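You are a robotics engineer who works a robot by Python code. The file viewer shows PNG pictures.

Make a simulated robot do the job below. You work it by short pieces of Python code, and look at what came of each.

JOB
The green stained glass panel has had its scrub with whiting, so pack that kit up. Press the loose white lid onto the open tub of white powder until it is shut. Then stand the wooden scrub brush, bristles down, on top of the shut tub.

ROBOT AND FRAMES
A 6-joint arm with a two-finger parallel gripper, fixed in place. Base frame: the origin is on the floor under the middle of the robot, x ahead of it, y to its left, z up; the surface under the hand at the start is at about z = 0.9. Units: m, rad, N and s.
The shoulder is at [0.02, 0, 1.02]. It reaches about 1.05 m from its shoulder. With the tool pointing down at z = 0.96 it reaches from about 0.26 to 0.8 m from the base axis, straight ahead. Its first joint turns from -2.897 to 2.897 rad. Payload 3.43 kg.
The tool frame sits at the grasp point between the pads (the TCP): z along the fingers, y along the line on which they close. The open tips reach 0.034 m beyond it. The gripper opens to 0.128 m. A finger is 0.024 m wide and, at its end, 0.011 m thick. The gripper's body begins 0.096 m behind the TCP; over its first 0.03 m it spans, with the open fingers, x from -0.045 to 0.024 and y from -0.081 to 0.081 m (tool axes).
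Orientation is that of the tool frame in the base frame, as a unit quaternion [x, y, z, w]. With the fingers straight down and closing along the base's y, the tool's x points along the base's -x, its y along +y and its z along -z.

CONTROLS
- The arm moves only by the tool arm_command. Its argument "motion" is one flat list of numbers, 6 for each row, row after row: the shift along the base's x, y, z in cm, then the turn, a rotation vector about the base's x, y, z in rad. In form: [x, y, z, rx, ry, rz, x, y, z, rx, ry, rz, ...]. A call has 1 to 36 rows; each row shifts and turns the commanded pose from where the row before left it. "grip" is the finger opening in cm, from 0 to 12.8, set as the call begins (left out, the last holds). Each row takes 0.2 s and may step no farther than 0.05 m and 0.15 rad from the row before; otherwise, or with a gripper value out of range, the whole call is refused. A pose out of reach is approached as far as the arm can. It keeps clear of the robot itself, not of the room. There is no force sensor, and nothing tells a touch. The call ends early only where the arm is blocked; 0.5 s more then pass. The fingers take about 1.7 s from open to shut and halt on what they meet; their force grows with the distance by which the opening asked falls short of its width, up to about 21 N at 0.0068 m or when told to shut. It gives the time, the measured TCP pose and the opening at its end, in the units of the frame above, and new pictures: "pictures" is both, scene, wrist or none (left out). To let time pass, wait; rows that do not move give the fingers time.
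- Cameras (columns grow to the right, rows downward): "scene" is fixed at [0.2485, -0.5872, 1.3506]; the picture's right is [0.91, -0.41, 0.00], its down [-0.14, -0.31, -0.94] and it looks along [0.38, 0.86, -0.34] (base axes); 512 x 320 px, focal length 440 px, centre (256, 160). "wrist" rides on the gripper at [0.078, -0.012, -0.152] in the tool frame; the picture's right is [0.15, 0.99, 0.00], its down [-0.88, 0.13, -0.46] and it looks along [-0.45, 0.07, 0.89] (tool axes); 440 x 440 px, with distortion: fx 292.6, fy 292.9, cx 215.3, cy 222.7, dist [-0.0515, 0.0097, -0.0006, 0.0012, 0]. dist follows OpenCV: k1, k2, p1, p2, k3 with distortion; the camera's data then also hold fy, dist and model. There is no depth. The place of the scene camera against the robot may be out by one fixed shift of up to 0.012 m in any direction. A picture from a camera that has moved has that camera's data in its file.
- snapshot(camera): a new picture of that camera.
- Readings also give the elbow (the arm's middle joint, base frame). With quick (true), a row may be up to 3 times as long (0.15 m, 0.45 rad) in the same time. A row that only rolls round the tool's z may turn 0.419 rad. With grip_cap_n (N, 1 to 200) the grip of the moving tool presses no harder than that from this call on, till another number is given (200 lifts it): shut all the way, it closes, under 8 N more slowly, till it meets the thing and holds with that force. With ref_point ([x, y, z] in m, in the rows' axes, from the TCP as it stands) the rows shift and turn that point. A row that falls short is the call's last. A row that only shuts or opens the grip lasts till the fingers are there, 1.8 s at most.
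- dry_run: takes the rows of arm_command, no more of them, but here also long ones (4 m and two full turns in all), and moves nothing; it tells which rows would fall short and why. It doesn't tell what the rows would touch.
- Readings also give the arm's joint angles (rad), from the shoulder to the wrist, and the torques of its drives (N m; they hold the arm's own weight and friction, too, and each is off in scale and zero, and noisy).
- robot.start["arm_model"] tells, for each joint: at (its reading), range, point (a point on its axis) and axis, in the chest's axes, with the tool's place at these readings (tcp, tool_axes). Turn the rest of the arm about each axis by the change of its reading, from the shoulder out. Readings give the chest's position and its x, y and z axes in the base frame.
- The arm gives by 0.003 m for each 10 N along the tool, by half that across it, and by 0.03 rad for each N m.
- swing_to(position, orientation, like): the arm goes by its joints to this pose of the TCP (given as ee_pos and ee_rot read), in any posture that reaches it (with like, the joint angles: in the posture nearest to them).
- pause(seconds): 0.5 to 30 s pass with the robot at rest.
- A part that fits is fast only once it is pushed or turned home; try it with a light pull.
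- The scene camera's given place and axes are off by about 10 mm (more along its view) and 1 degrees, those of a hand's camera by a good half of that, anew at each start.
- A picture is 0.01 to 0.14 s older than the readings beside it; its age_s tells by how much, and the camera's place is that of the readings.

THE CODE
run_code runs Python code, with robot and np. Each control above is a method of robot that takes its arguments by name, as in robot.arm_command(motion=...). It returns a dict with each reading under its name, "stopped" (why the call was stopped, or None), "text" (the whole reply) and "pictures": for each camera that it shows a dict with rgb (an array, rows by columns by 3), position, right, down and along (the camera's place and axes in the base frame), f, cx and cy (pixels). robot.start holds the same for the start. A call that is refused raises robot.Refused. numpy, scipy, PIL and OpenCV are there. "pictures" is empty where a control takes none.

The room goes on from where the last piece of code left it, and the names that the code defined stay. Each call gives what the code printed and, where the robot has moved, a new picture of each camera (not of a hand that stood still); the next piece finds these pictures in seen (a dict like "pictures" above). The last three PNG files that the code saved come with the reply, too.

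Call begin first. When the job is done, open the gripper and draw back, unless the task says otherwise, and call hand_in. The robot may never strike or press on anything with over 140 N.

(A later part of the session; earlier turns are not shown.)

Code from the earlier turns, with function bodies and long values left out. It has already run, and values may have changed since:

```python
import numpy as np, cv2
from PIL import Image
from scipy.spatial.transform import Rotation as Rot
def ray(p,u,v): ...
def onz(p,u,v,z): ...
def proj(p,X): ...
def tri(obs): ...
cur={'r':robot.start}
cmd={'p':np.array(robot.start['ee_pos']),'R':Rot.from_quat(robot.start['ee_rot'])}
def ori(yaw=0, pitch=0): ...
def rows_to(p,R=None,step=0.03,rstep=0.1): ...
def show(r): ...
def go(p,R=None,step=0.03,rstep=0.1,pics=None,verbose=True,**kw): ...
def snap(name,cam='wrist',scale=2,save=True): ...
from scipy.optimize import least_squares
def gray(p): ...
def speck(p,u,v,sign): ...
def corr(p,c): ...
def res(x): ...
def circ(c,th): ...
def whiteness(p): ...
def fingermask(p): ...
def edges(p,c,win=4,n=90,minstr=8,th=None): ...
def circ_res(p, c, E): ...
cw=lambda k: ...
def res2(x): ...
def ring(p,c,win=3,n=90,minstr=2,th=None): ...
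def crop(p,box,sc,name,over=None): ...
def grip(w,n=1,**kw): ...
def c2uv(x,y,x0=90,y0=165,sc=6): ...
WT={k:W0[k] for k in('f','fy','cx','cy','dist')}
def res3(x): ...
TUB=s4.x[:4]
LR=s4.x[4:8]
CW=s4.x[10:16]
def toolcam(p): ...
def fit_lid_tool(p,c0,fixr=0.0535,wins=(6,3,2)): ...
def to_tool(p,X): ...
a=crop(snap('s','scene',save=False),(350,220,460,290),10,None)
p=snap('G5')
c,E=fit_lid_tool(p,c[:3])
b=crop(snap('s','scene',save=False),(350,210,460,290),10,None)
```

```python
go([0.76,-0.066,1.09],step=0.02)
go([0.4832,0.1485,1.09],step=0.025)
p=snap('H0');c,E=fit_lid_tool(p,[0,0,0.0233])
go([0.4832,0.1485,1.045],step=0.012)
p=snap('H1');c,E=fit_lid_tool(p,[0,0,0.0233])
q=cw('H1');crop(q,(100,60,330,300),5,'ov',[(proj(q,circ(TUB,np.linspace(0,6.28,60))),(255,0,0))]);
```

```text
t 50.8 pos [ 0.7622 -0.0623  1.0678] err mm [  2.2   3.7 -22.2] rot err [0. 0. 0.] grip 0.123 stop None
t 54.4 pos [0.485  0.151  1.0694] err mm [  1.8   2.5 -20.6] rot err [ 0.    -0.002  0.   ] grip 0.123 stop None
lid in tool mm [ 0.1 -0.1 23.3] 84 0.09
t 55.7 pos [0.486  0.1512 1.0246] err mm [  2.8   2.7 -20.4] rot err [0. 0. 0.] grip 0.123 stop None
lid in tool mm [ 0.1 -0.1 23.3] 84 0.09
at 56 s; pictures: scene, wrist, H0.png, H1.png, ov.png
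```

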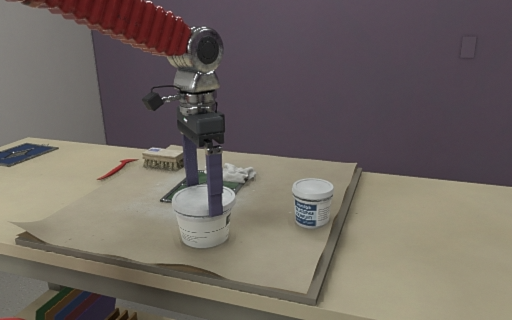

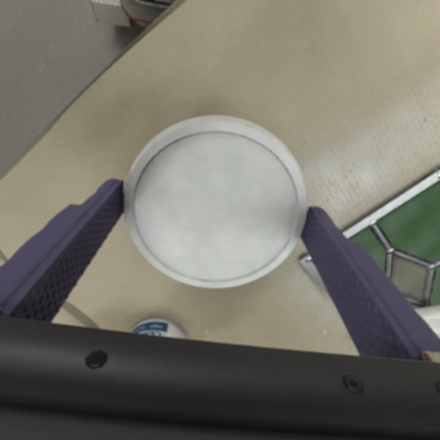

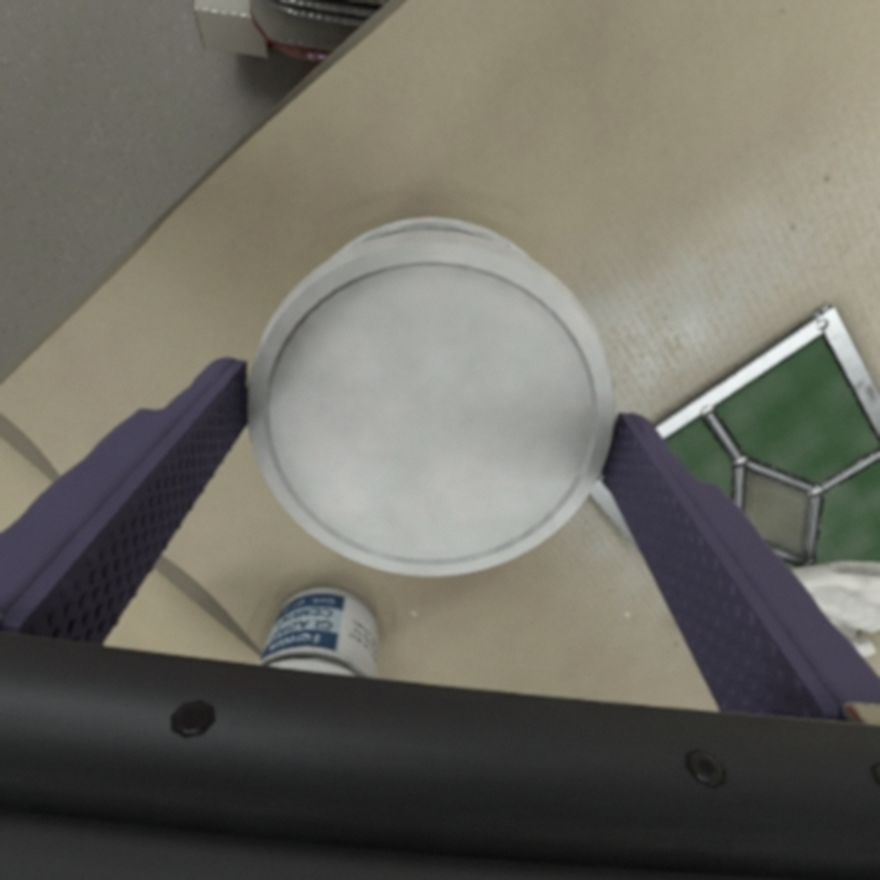

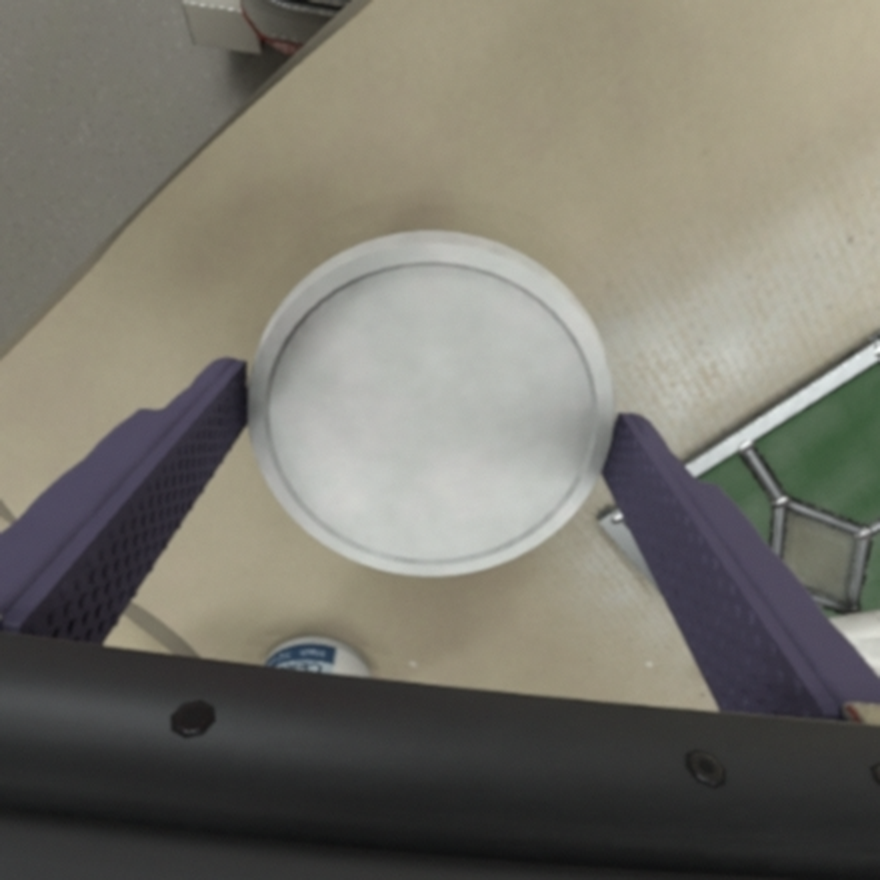

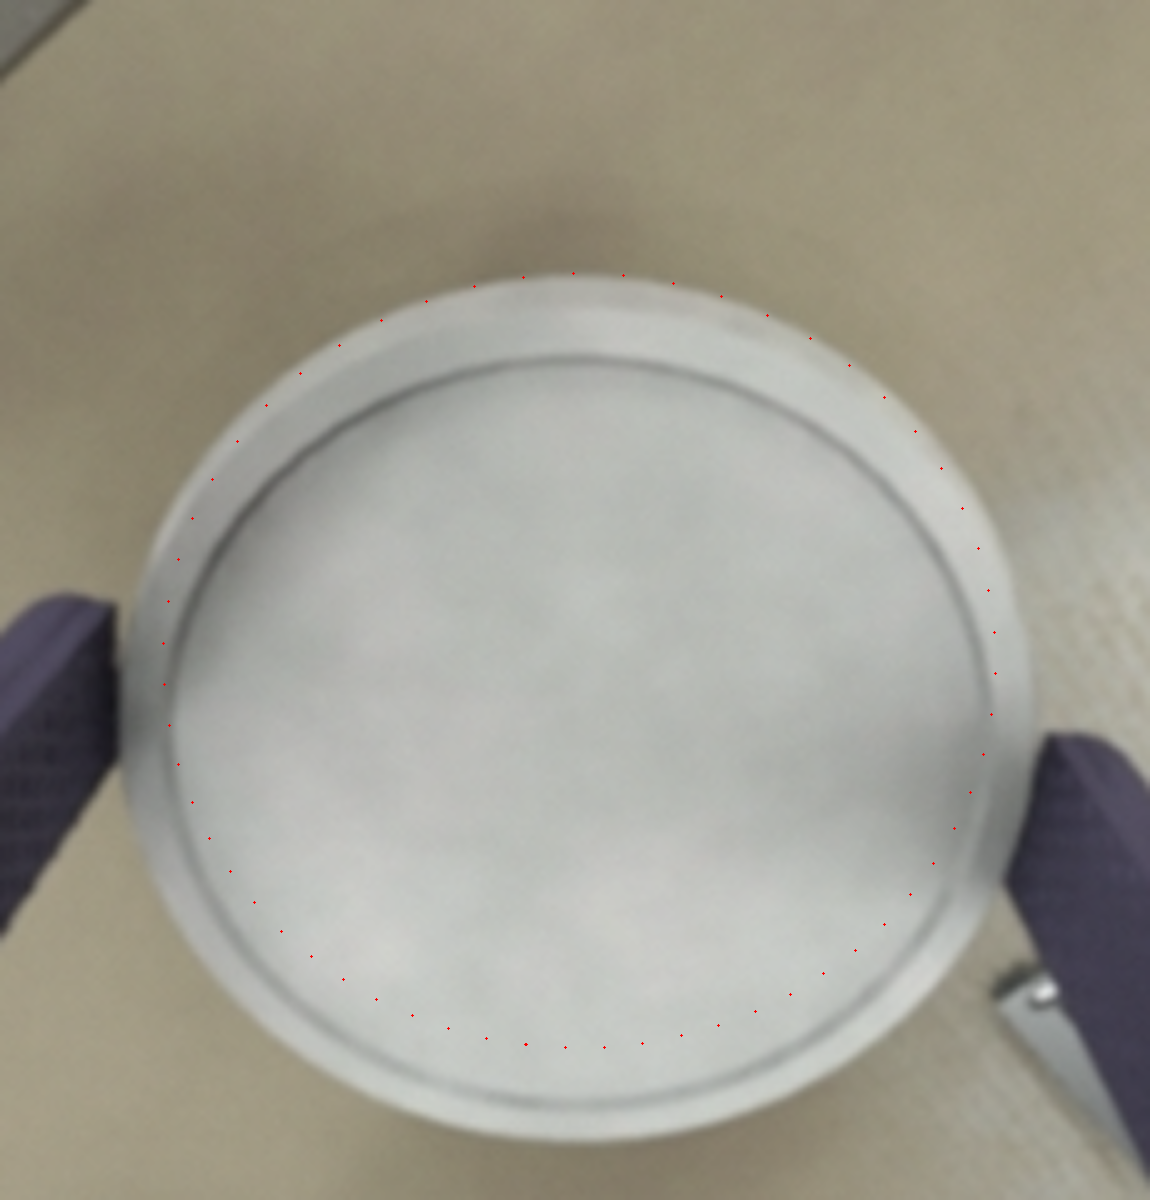

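```python
print(cur['r']['text'])
cmd['p']=np.array(cur['r']['ee_pos'])-[0,0.002,0.0035]
_go=go
def go(p,R=None,**kw):
    r=_go(p,R,**kw)
    if np.linalg.norm(np.array(r['ee_pos'])-cmd['p'])>0.009 and not kw.get('press'):
        print(r['text']);raise RuntimeError('off target')
    return r
def arcfit(k,th,win=3):
    q=cw(k);E=edges(q,TUB,win,th=th,minstr=8)
    f=least_squares(lambda c:circ_res(q,np.r_[c,TUB[2:]],E),TUB[:2],loss='soft_l1',f_scale=.3,x_scale=.01)
    print(k,len(E),'tub xy',f.x,f.fun.std().round(2),'tub-tcp mm',((f.x-q['ee_pos'][:2])*1000).round(1));return f.x
arcfit('H0',np.pi+np.linspace(-.6,.6,25))
go([0.4832,0.1485,1.06],step=0.01)
go([0.52,0.1485,1.06],step=0.02);snap('H2');arcfit('H2',np.pi+np.linspace(-1.2,1.2,45))
go([0.4832,0.1485,1.06],step=0.02);snap('H3',save=False);arcfit('H3',np.pi+np.linspace(-.5,.5,25))
a=crop(snap('s','scene',save=False),(155,160,255,260),10,'sz')
```

```text
time: 55.7
ee_pos: [0.486, 0.1512, 1.0246]
ee_rot: [0.0, 1.0, 0.0, 0.0]
grip_width: 0.123
joint angles: [-0.312, 0.168, 0.0, 1.827, 0.0, 1.145, 0.314]
joint torques: [1.82, -21.65, 0.55, -6.22, -0.01, 0.12, -0.11]
elbow: [0.1205, 0.03, 1.4084]
joints allow a turn about the tool's z of: [2.618, -3.316]
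chest position: [-0.0003, -0.0006, 1.0181]
chest axes: [[1.0, 0.0, -0.0003], [0.0, 1.0, 0.0], [0.0003, 0.0, 1.0]]
H0 25 tub xy [0.4832 0.15  ] 0.09 tub-tcp mm [-1.8 -1. ]
t 56.9 pos [0.4819 0.1502 1.0634] err mm [-1.3  1.7  3.4] rot err [0. 0. 0.] grip 0.123 stop None
t 57.7 pos [0.5192 0.1499 1.0625] err mm [-0.8  1.4  2.5] rot err [ 0.002  0.002 -0.002] grip 0.123 stop None
H2 45 tub xy [0.4826 0.1493] 0.09 tub-tcp mm [-36.6  -0.6]
t 58.5 pos [0.4826 0.1503 1.0635] err mm [-0.6  1.8  3.5] rot err [ 0.    -0.004 -0.002] grip 0.123 stop None
H3 25 tub xy [0.4834 0.1507] 0.37 tub-tcp mm [0.8 0.4]
at 59 s; pictures: scene, wrist, H2.png, sz.png
```

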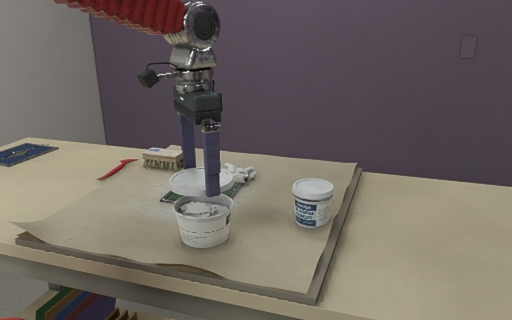

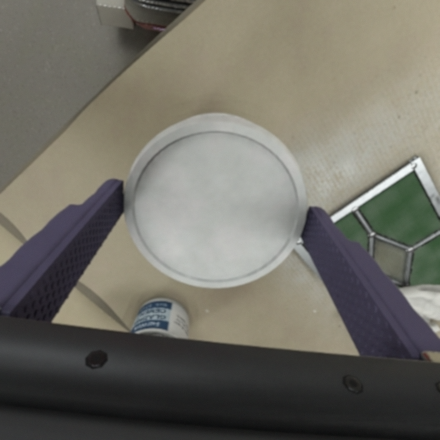

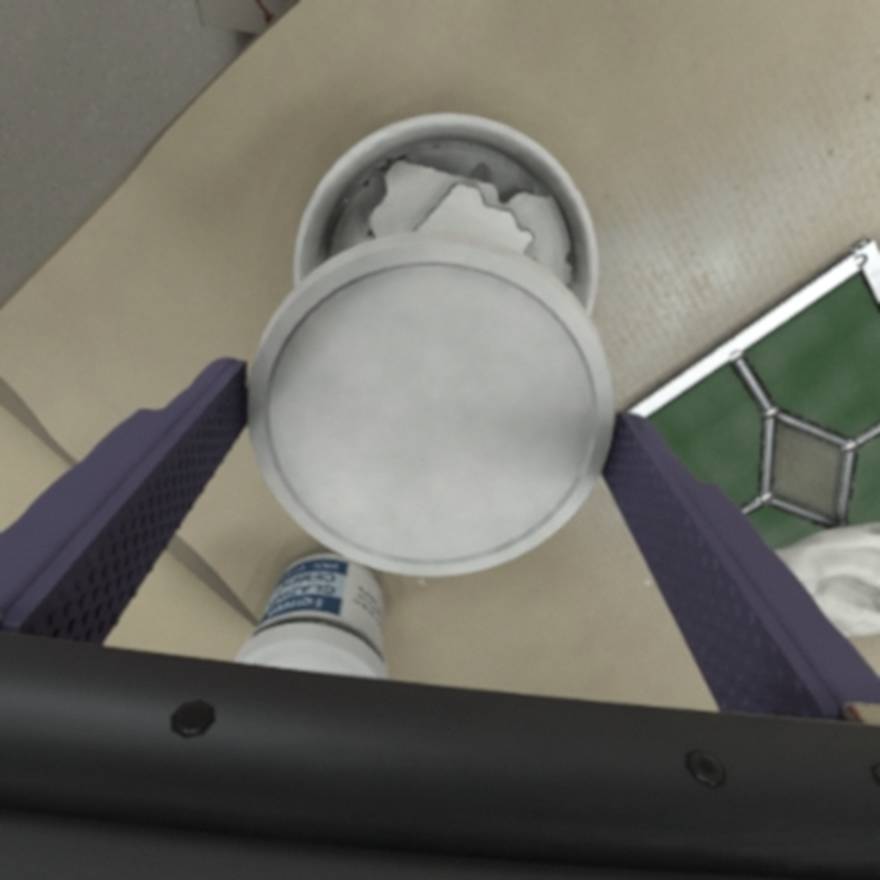

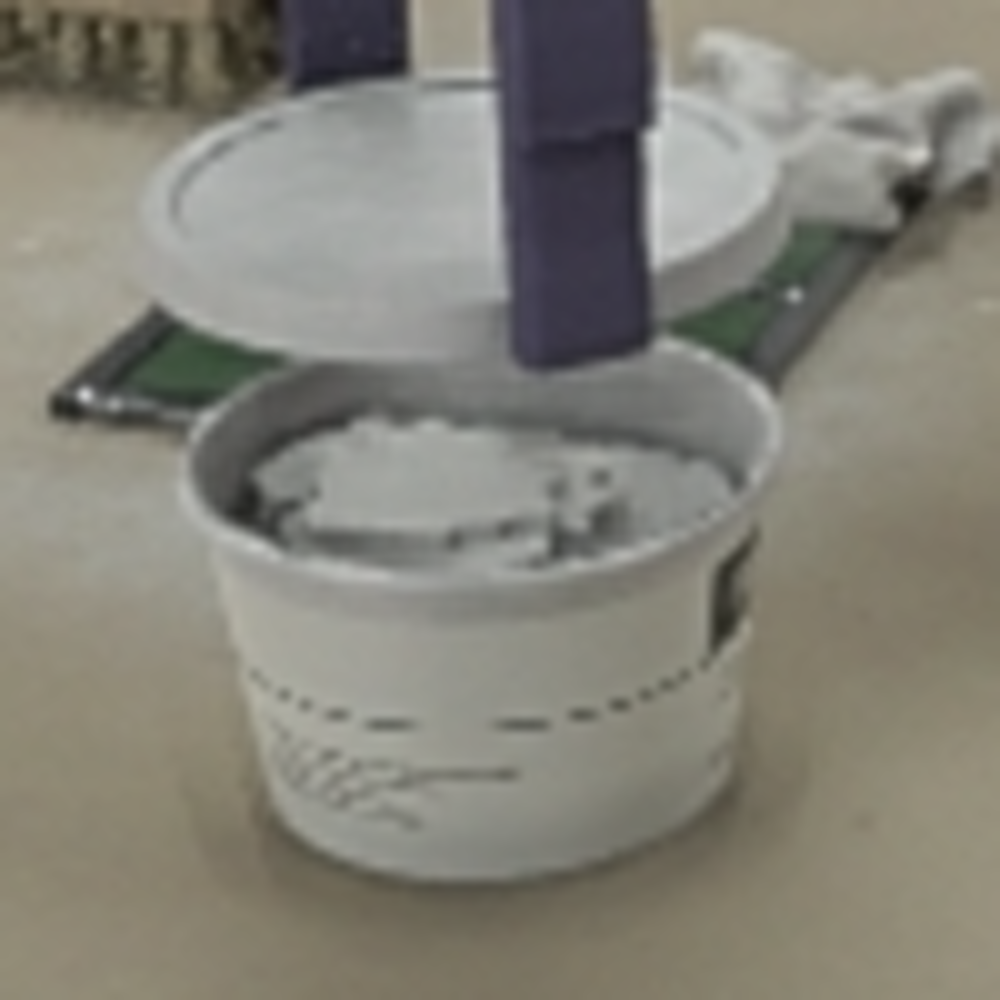

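```python
def st(tag=''):
    r=cur['r'];p=snap('tmp',save=False);c,E=fit_lid_tool(p,LT[:3],wins=(4,2));LT[:]=c
    print('   ',tag,'tq',r['joint torques'],'lid z',round(r['ee_pos'][2]-c[2],4))
    return crop(snap('s','scene',save=False),(165,175,245,255),6,None)
LT=np.array([0,0,0.0233,0.0535]);ims=[]
go([0.4837,0.1484,1.024],step=0.008);ims.append(st())
e=np.array([0.4832,0.1502])-np.array(cur['r']['ee_pos'][:2]);print(e)
xy=cmd['p'][:2]+0.7*e
for z in(1.019,1.015,1.011):
    go([*xy,z],step=0.002);ims.append(st(z))
Image.fromarray(np.vstack([np.hstack(ims[:2]),np.hstack(ims[2:])])).save('sz.png')
```

```text
t 59.9 pos [0.4833 0.1497 1.0273] err mm [-0.4  1.3  3.3] rot err [ 0.    -0.002 -0.002] grip 0.123 stop None
lid in tool mm [ 0.1 -0.1 23.3] 84 0.09
     tq [1.79, -21.35, 0.81, -6.56, -0.04, 0.28, -0.14] lid z 1.004
[-0.0001  0.0005]
t 60.9 pos [0.484  0.1502 1.0229] err mm [0.4 1.5 3.9] rot err [ 0.    -0.002 -0.002] grip 0.123 stop None
lid in tool mm [ 0.1 -0.1 23.3] 84 0.1
    1.019 tq [1.45, -21.42, 0.47, -5.91, -0.05, 0.2, -0.1] lid z 0.9996
t 61.8 pos [0.4832 0.1509 1.0189] err mm [-0.4  2.2  3.9] rot err [ 0.    -0.002 -0.002] grip 0.123 stop None
lid in tool mm [ 0.1 -0.1 23.3] 84 0.09
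    1.015 tq [2.0, -22.27, 0.45, -5.79, -0.01, 0.23, -0.14] lid z 0.9956
t 62.9 pos [0.4824 0.1521 1.0157] err mm [-1.2  3.4  4.7] rot err [ 0.    -0.002 -0.002] grip 0.123 stop None
lid in tool mm [ 0.1 -0.1 23.3] 84 0.1
    1.011 tq [2.18, -21.37, 0.33, -6.64, 0.11, 0.3, -0.18] lid z 0.9924
at 63 s; pictures: scene, wrist, sz.png
```

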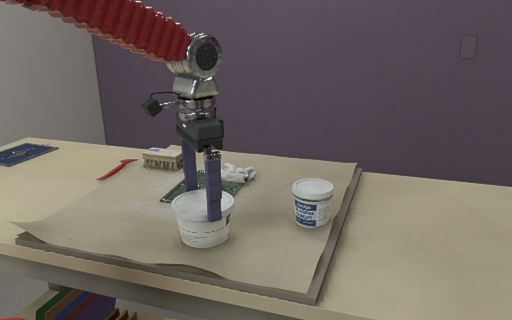

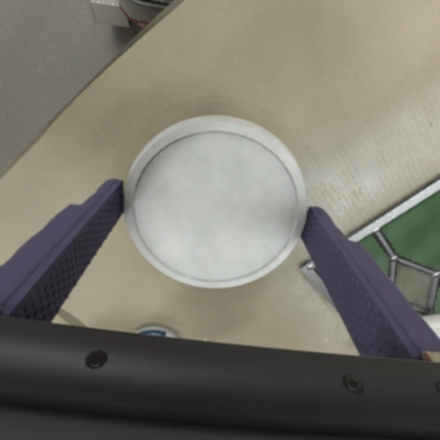

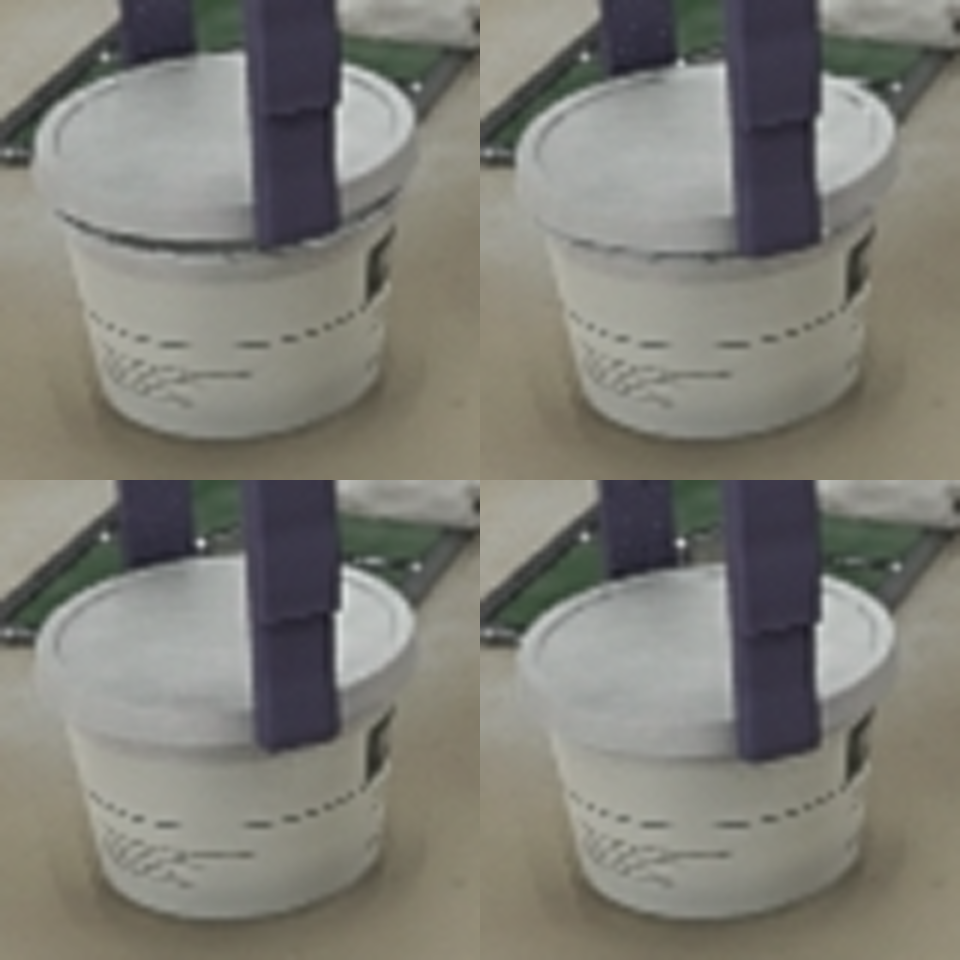

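```python
ims=[]
xy=xy+[0.0004,-0.0012]
for z in(1.008,1.005,1.002,0.999):
    _go([*xy,z],step=0.002);ims.append(st(z))
    if abs(LT[2]-0.0233)>0.002:break
while len(ims)<4:ims.append(ims[-1]*0)
Image.fromarray(np.vstack([np.hstack(ims[:2]),np.hstack(ims[2:])])).save('sz.png')
```

```text
t 63.9 pos [0.4818 0.1479 1.013 ] err mm [-2.2  0.4  5. ] rot err [ 0.004 -0.004 -0.004] grip 0.123 stop None
lid in tool mm [ 0.1 -0.  23.3] 84 0.09
    1.008 tq [2.58, -21.73, 0.62, -5.32, -0.44, 0.48, -0.15] lid z 0.9897
t 64.5 pos [0.4821 0.148  1.0125] err mm [-1.9  0.5  7.5] rot err [ 0.006 -0.006 -0.004] grip 0.123 stop None
lid in tool mm [ 0.1 -0.1 23.2] 84 0.09
    1.005 tq [2.13, -17.13, 0.44, -4.04, -0.94, 0.5, -0.07] lid z 0.9893
t 65.8 pos [0.4839 0.1503 1.0122] err mm [-0.1  2.8 10.2] rot err [ 0.006 -0.006 -0.004] grip 0.123 stop None
lid in tool mm [ 0.1 -0.1 23.2] 84 0.09
    1.002 tq [3.31, -12.41, 0.28, -2.17, -0.96, 0.16, -0.11] lid z 0.989
t 66.5 pos [0.4834 0.1497 1.0121] err mm [-0.6  2.2 13.1] rot err [ 0.008 -0.004  0.   ] grip 0.1234 stop None
lid in tool mm [ 0.2 -0.  22.3] 84 0.13
    0.999 tq [3.17, -10.61, 0.52, -0.5, -0.76, -0.07, -0.17] lid z 0.9898
at 67 s; pictures: scene, wrist, sz.png
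```

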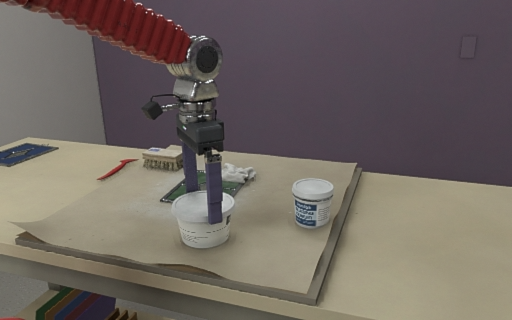

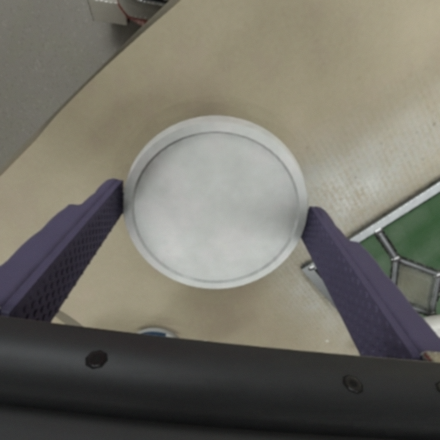

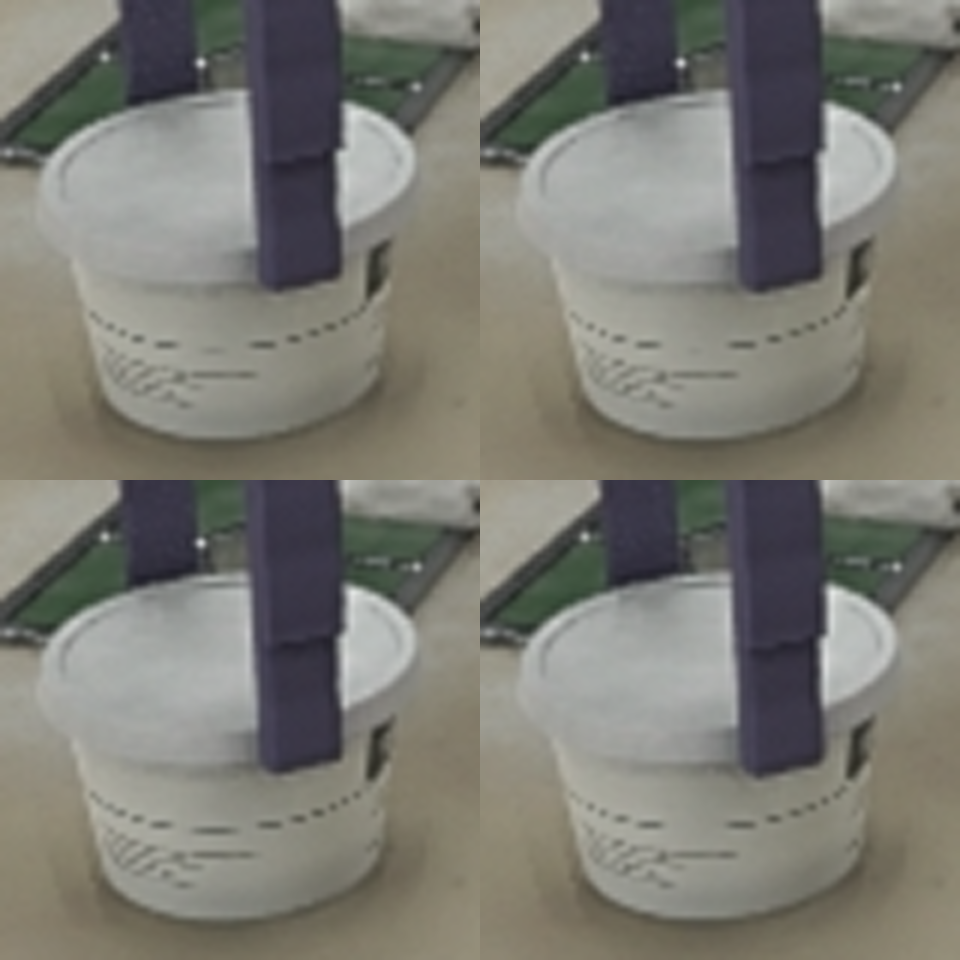

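```python
_go([*xy,1.007],step=0.003);print(cur['r']['joint torques'])
grip(12.8,4)
go([*xy,1.05],step=0.008)
p=snap('P0');c,E=fit_lid_tool(p,[0,0,0.064])
def lid3d(keys,c0,free_r=False):
    c=np.array(c0,float)
    for win in(4,2):
        Es={k:ring(cw(k),c,win) for k in keys}
        f=least_squares(lambda x:np.concatenate([circ_res(cw(k),np.r_[x[:3],x[3] if free_r else c0[3]],Es[k]) for k in keys]+[[x[3]-c0[3]]]),c,loss='soft_l1',f_scale=.3,x_scale=.01);c=f.x
    print('lid',c,f.fun.std().round(2));return c
lid3d(['P0'],[.4832,.1502,.989,.0535])
SP0=snap('SP0','scene',save=False);crop(SP0,(155,170,255,260),10,'sz');
```

```text
t 67.3 pos [0.4835 0.1494 1.0101] err mm [-0.5  1.9  3.1] rot err [ 0.004 -0.004 -0.002] grip 0.1231 stop None
[2.69, -22.14, 0.69, -5.86, -0.55, 0.58, -0.18]
t 68.7 pos [0.4839 0.1495 1.0105] err mm [-0.1  2.   3.5] rot err [-0.004  0.     0.   ] grip 0.128 stop None
t 70.3 pos [0.4828 0.1482 1.053 ] err mm [-1.2  0.7  3. ] rot err [-0.004  0.     0.   ] grip 0.128 stop None
lid in tool mm [ 0.7  0.8 64.5] 90 0.09
lid [0.483  0.1484 0.9892 0.0535] 0.07
at 70 s; pictures: scene, wrist, P0.png, sz.png
```

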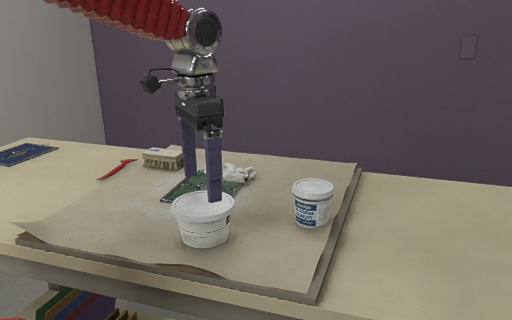

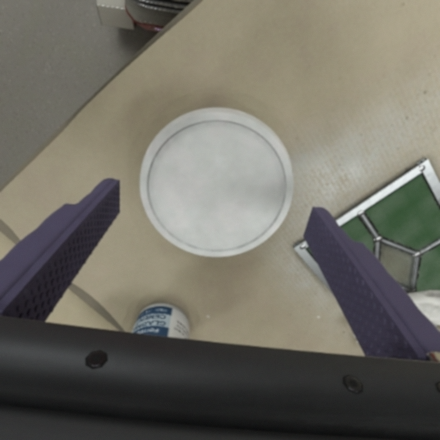

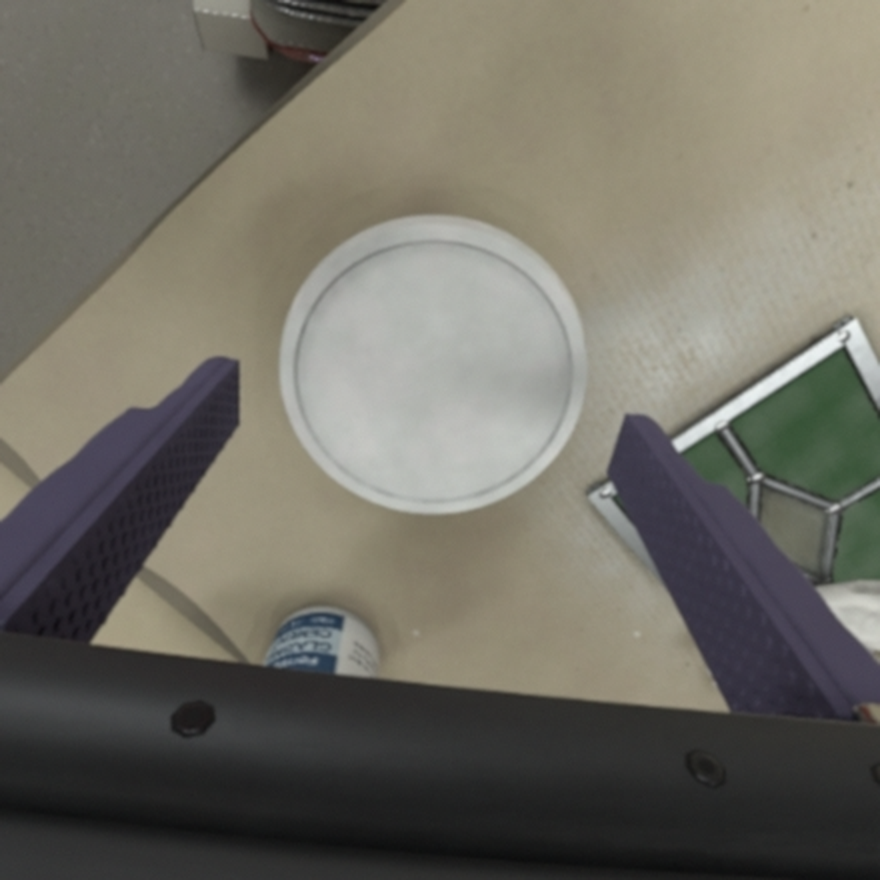

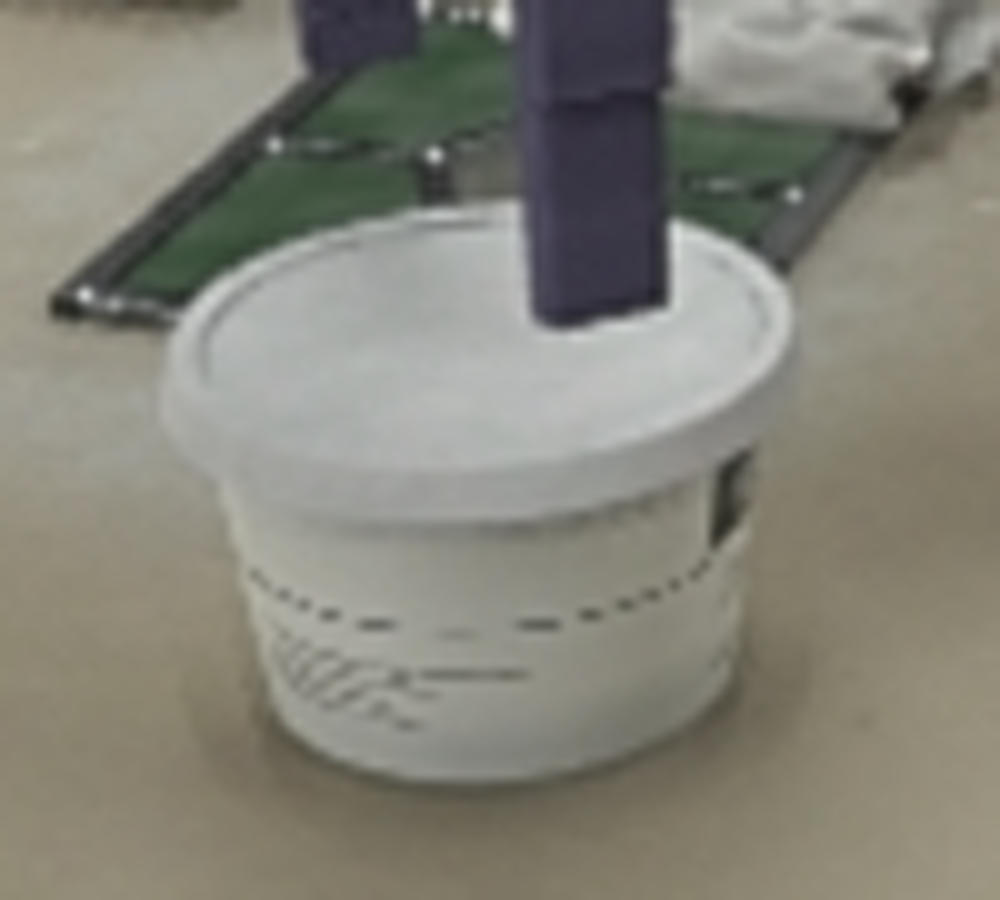

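```python
grip(1.5,2)
xy=np.array([0.4836,0.1478])
go([*xy,1.026],step=0.008);t0=cur['r']['joint torques'][1]
def pr():
    r=cur['r'];F=(r['joint torques'][1]-t0)/0.485
    p=snap('tmp',save=False)
    print('   F~',round(F,1),r['joint torques']);lid3d(['tmp'],[.483,.149,.989,.0535]);return F
for z in np.arange(1.021,0.995,-0.003):
    r=_go([*xy,z],step=0.002);F=pr()
    if F>55 or r['stopped']:break
crop(snap('s','scene',save=False),(155,170,255,260),10,'sz');
```

```text
t 72.2 pos [0.4827 0.1477 1.0528] err mm [-1.3  0.2  2.8] rot err [-0.004  0.002  0.   ] grip 0.0153 stop None
t 73.4 pos [0.4844 0.1502 1.0296] err mm [0.8 2.4 3.6] rot err [-0.004  0.002  0.   ] grip 0.0153 stop None
t 74.2 pos [0.4824 0.1503 1.0264] err mm [-1.2  2.5  5.4] rot err [-0.004  0.002  0.   ] grip 0.0153 stop None
   F~ 0.2 [2.02, -21.32, 0.55, -6.04, -0.03, 0.2, -0.14]
lid [0.4826 0.1481 0.9876 0.0535] 0.06
t 74.8 pos [0.4835 0.1489 1.0226] err mm [-0.1  1.1  4.6] rot err [-0.004  0.002  0.   ] grip 0.0153 stop None
   F~ 0.3 [1.79, -21.29, 0.66, -6.13, -0.02, 0.22, -0.08]
lid [0.4832 0.1485 0.9882 0.0535] 0.07
t 75.3 pos [0.484  0.1494 1.0222] err mm [0.4 1.6 7.2] rot err [-0.002  0.     0.   ] grip 0.0153 stop None
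   F~ 7.2 [1.34, -17.95, 0.32, -4.45, 0.25, 0.27, -0.08]
lid [0.4824 0.1491 0.9874 0.0535] 0.06
t 76.0 pos [0.4841 0.1497 1.022 ] err mm [ 0.5  1.9 10. ] rot err [-0.002  0.     0.   ] grip 0.0153 stop None
   F~ 19.2 [2.29, -12.13, 0.51, -3.09, -0.03, -0.42, -0.22]
lid [0.4828 0.1491 0.987  0.0535] 0.06
t 76.7 pos [0.4839 0.1498 1.0218] err mm [ 0.3  2.  12.8] rot err [-0.004 -0.002  0.   ] grip 0.0153 stop None
   F~ 27.9 [2.29, -7.93, 0.35, -1.11, 0.22, -0.53, -0.13]
lid [0.4832 0.1502 0.9884 0.0535] 0.07
t 77.3 pos [0.484  0.1498 1.0217] err mm [ 0.4  2.  15.7] rot err [-0.002 -0.002  0.   ] grip 0.0153 stop None
   F~ 31.9 [0.79, -5.96, 0.41, 1.01, 0.44, -0.55, -0.08]
lid [0.4832 0.1503 0.9884 0.0535] 0.07
t 78.0 pos [0.4824 0.1498 1.021 ] err mm [-1.2  2.  18. ] rot err [-0.002 -0.002  0.   ] grip 0.0153 stop None
   F~ 42.7 [0.66, -0.73, 0.57, 3.63, 0.47, -0.94, -0.04]
lid [0.4833 0.1503 0.9884 0.0535] 0.07
t 78.5 pos [0.4824 0.1498 1.021 ] err mm [-1.2  2.  21. ] rot err [-0.004 -0.004  0.   ] grip 0.0153 stop None
   F~ 49.6 [1.11, 2.63, 0.48, 4.27, 0.62, -1.09, -0.11]
lid [0.4826 0.1488 0.9872 0.0535] 0.06
t 79.0 pos [0.4824 0.1499 1.0209] err mm [-1.2  2.1 23.9] rot err [-0.002 -0.006  0.   ] grip 0.0153 stop None
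   F~ 59.9 [0.75, 7.62, 0.1, 6.46, 0.66, -1.32, -0.15]
lid [0.4826 0.1489 0.9872 0.0535] 0.07
at 79 s; pictures: scene, wrist, sz.png
```

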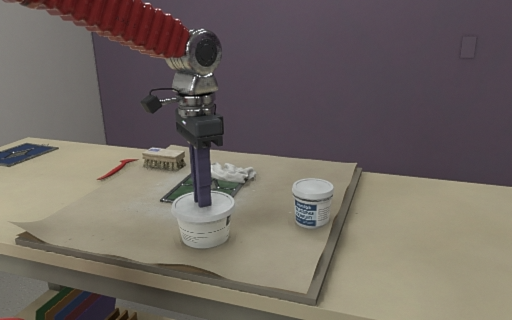

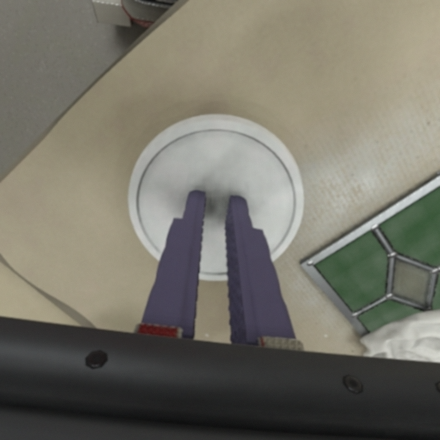

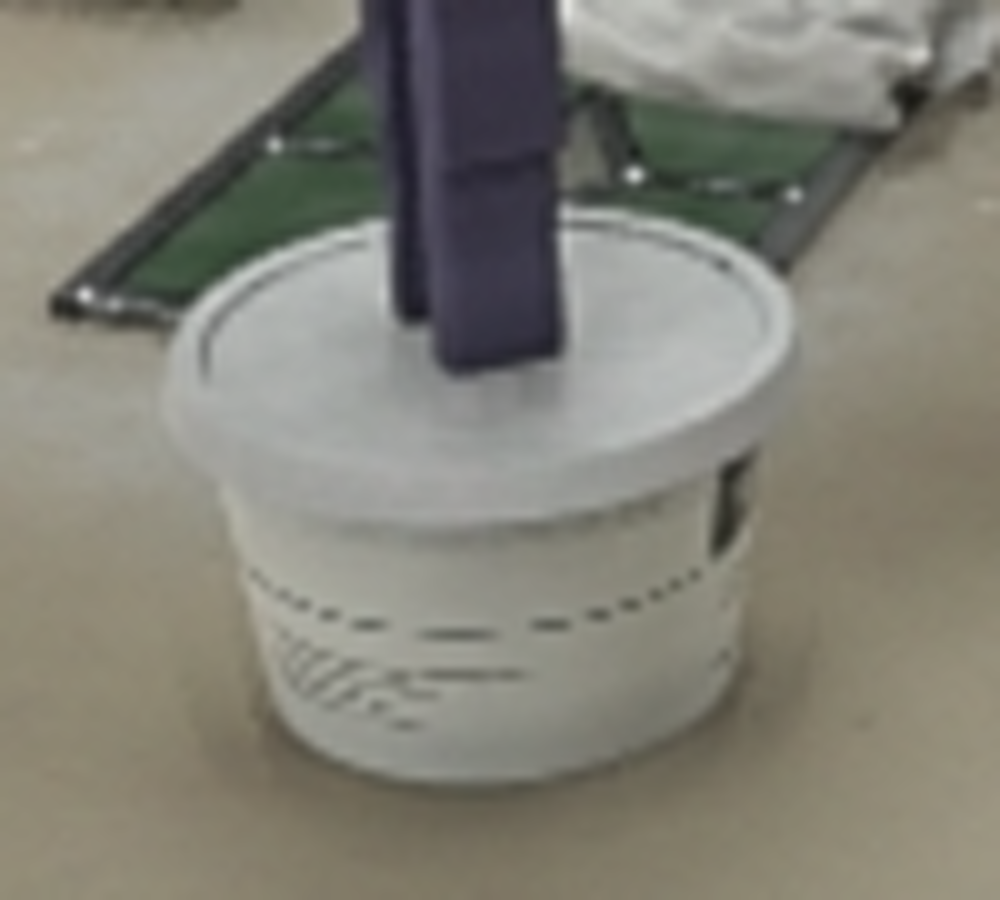

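```python
_go([*xy,1.02],step=0.006)
go([*xy,1.05],step=0.01)
grip(12.8,2)
p=snap('P1',save=False);c=lid3d(['P1'],[.4832,.149,.989,.0535])
SP1=snap('SP1','scene',save=False)
go([*xy,1.026],step=0.008);p=snap('tmp',save=False);LT,E=fit_lid_tool(p,[0,0,0.041])
xy=xy+np.array([-LT[0],LT[1]])*0.8
go([*xy,1.018],step=0.004);p=snap('tmp',save=False);LT,E=fit_lid_tool(p,[0,0,0.033])
Image.fromarray(np.hstack([crop(s,(160,170,250,260),8,None) for s in (SP0,SP1)])).save('sz.png')
```

```text
t 80.1 pos [0.4829 0.1491 1.0226] err mm [-0.7  1.3  2.6] rot err [-0.004  0.002 -0.002] grip 0.0153 stop None
t 81.2 pos [0.4829 0.1492 1.0548] err mm [-0.7  1.4  4.8] rot err [-0.004  0.    -0.002] grip 0.0153 stop None
t 83.4 pos [0.483  0.1489 1.0545] err mm [-0.6  1.1  4.5] rot err [-0.004  0.002 -0.002] grip 0.128 stop None
lid [0.4823 0.1503 0.9877 0.0535] 0.07
t 84.6 pos [0.4843 0.1496 1.0299] err mm [0.7 1.8 3.9] rot err [-0.004  0.002 -0.002] grip 0.128 stop None
lid in tool mm [ 0.   0.6 40.5] 85 0.11
t 85.5 pos [0.4826 0.1506 1.0213] err mm [-1.   2.4  3.3] rot err [-0.004  0.004 -0.002] grip 0.128 stop None
lid in tool mm [-0.4 -0.  32.5] 85 0.13
at 86 s; pictures: scene, wrist, sz.png
```

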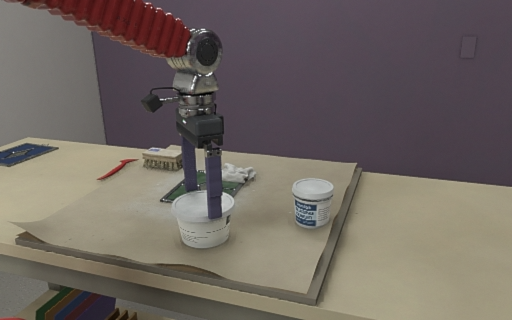

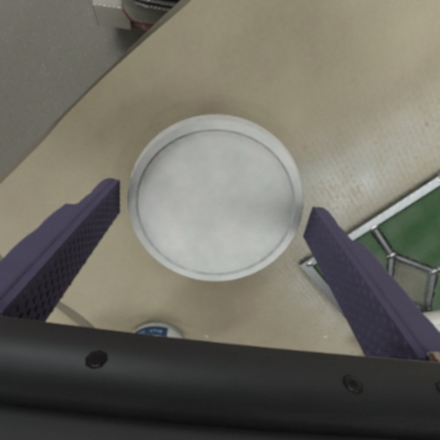

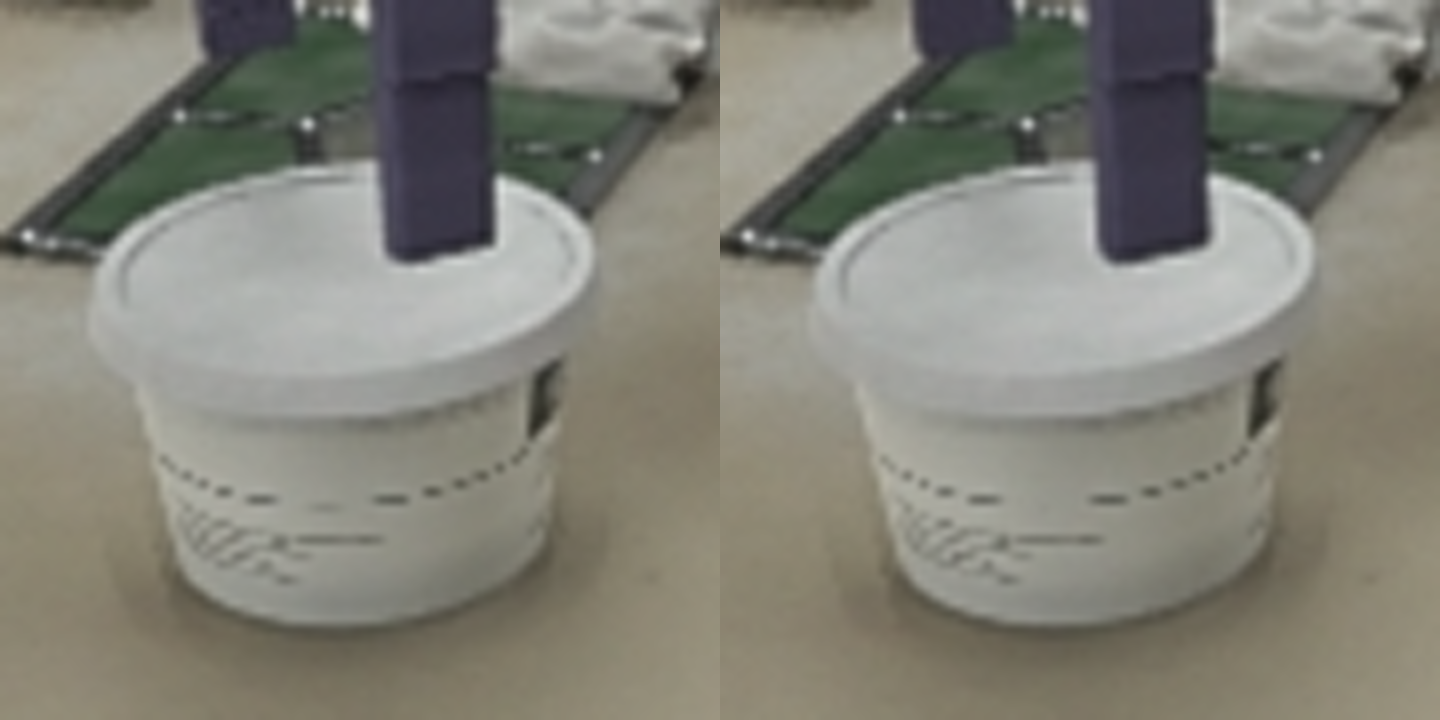

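```python
go([*xy,1.0095],step=0.003);p=snap('tmp',save=False);LT,E=fit_lid_tool(p,[0,0,0.024])
grip(11,3);a=st('gripped')
go([*xy,1.013],step=0.002);b=st('up3')
go([*xy,1.0165],step=0.002);c_=st('up7')
Image.fromarray(np.hstack([a,b,c_])).save('sz.png')
```

```text
t 86.5 pos [0.4841 0.15   1.0141] err mm [0.5 1.8 4.6] rot err [-0.004  0.002 -0.002] grip 0.128 stop None
lid in tool mm [ 0.2 -0.3 24. ] 85 0.15
t 87.7 pos [0.4816 0.1504 1.0137] err mm [-2.   2.2  4.2] rot err [-0.004  0.004 -0.002] grip 0.1233 stop None
lid in tool mm [-0.8  0.1 24.6] 83 0.14
    gripped tq [1.95, -20.32, 0.37, -5.89, -0.19, 0.15, -0.14] lid z 0.9891
t 88.3 pos [0.4817 0.1503 1.0142] err mm [-1.9  2.1  1.2] rot err [-0.004  0.004 -0.002] grip 0.1233 stop None
lid in tool mm [-0.8  0.1 24.6] 83 0.14
    up3 tq [1.94, -25.3, 0.46, -8.06, -0.1, 0.27, -0.07] lid z 0.9896
t 89.0 pos [0.4838 0.1489 1.02  ] err mm [0.2 0.7 3.5] rot err [-0.004  0.004 -0.002] grip 0.1233 stop None
lid in tool mm [-0.8  0.1 24.6] 83 0.13
    up7 tq [1.75, -25.72, 0.48, -8.13, 0.05, 0.31, -0.19] lid z 0.9954
at 89 s; pictures: scene, wrist, sz.png
```

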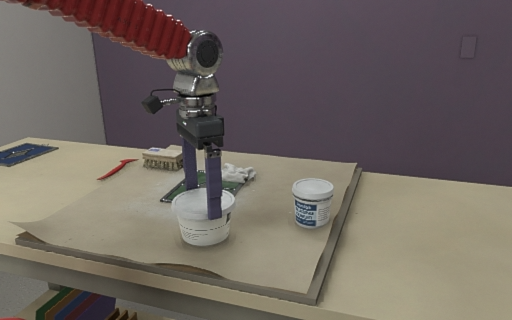

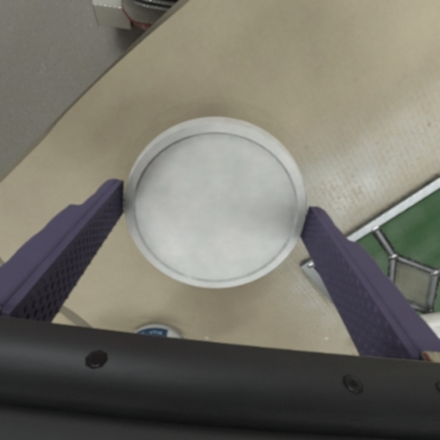

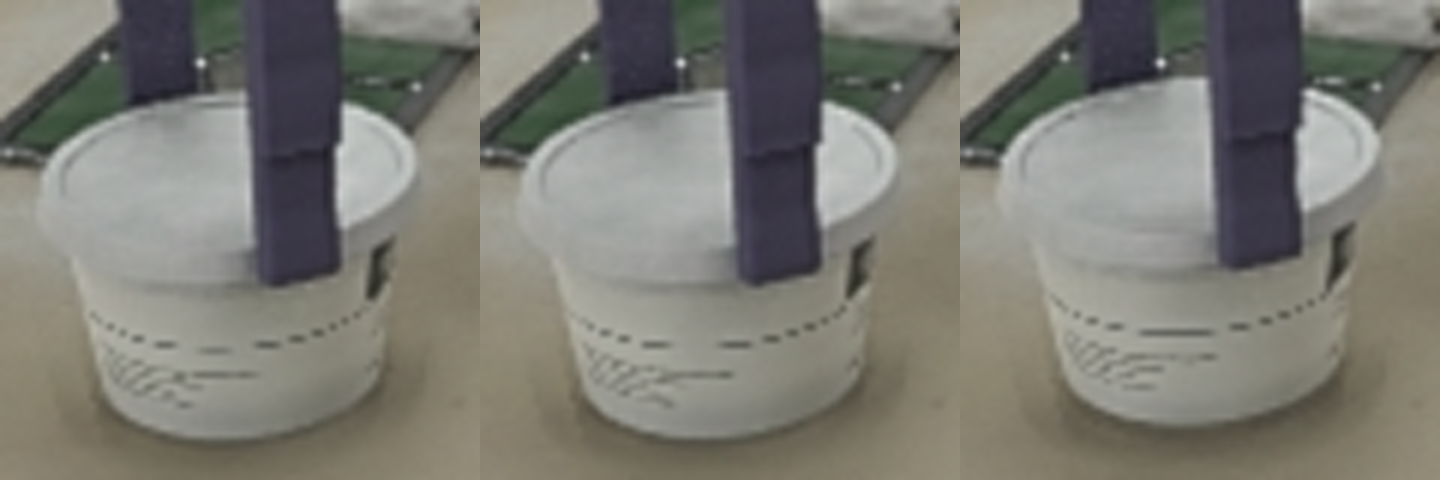

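```python
go([*xy,1.008],step=0.002);a=st('down')
grip(12.8,4)
go([*xy,1.05],step=0.008)
grip(3,2)
go([*xy,1.022],step=0.008)
_go([*xy,1.003],step=0.003);pr()
_go([*xy,1.022],step=0.006)
go([*xy,1.06],step=0.01)
grip(12.8,2)
snap('P2',save=False);LID=lid3d(['P2'],[.4832,.149,.989,.0535])
go([0.47,0.35,1.12],step=0.025)
SP2=snap('SP2','scene',save=False);crop(SP2,(135,135,255,260),8,'sz')
go([0.46,0.54,1.10],ori(30),step=0.025);snap('B0')
```

```text
t 90.3 pos [0.4832 0.1499 1.0133] err mm [-0.4  1.7  5.3] rot err [-0.006  0.004 -0.002] grip 0.1233 stop None
lid in tool mm [-0.8  0.1 24.6] 83 0.14
    down tq [2.4, -21.42, 0.57, -6.12, 0.21, 0.02, -0.24] lid z 0.9887
t 91.5 pos [0.4826 0.149  1.0116] err mm [-1.   0.8  3.6] rot err [-0.004  0.004 -0.002] grip 0.128 stop None
t 93.1 pos [0.4827 0.1501 1.0522] err mm [-0.9  1.9  2.2] rot err [-0.004  0.002 -0.002] grip 0.128 stop None
t 95.0 pos [0.483  0.1497 1.0544] err mm [-0.6  1.5  4.4] rot err [-0.004  0.004 -0.002] grip 0.0296 stop None
t 96.3 pos [0.483  0.1505 1.0262] err mm [-0.6  2.3  4.2] rot err [-0.004  0.004 -0.002] grip 0.0296 stop None
t 97.9 pos [0.4824 0.1506 1.0198] err mm [-1.2  2.4 16.8] rot err [ 0.002  0.    -0.002] grip 0.0296 stop None
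   F~ 45.3 [1.81, 0.54, 0.45, 2.66, -0.07, -0.99, -0.14]
lid [0.4843 0.1492 0.987  0.0535] 0.07
t 98.9 pos [0.4833 0.1509 1.0249] err mm [-0.3  2.7  2.9] rot err [-0.002  0.004 -0.002] grip 0.0296 stop None
t 100.2 pos [0.4822 0.1495 1.0637] err mm [-1.4  1.3  3.7] rot err [-0.002  0.002 -0.002] grip 0.0296 stop None
t 102.1 pos [0.4823 0.1499 1.0637] err mm [-1.3  1.7  3.7] rot err [-0.002  0.004 -0.002] grip 0.1279 stop None
lid [0.4832 0.15   0.9853 0.0535] 0.08
t 104.5 pos [0.4699 0.3528 1.1251] err mm [-0.1  2.8  5.1] rot err [-0.004  0.004 -0.002] grip 0.1279 stop None
t 106.7 pos [0.4603 0.5426 1.104 ] err mm [0.3 2.6 4. ] rot err [-0.002 -0.001 -0.004] grip 0.1279 stop None
at 107 s; pictures: scene, wrist, sz.png, B0.png
```

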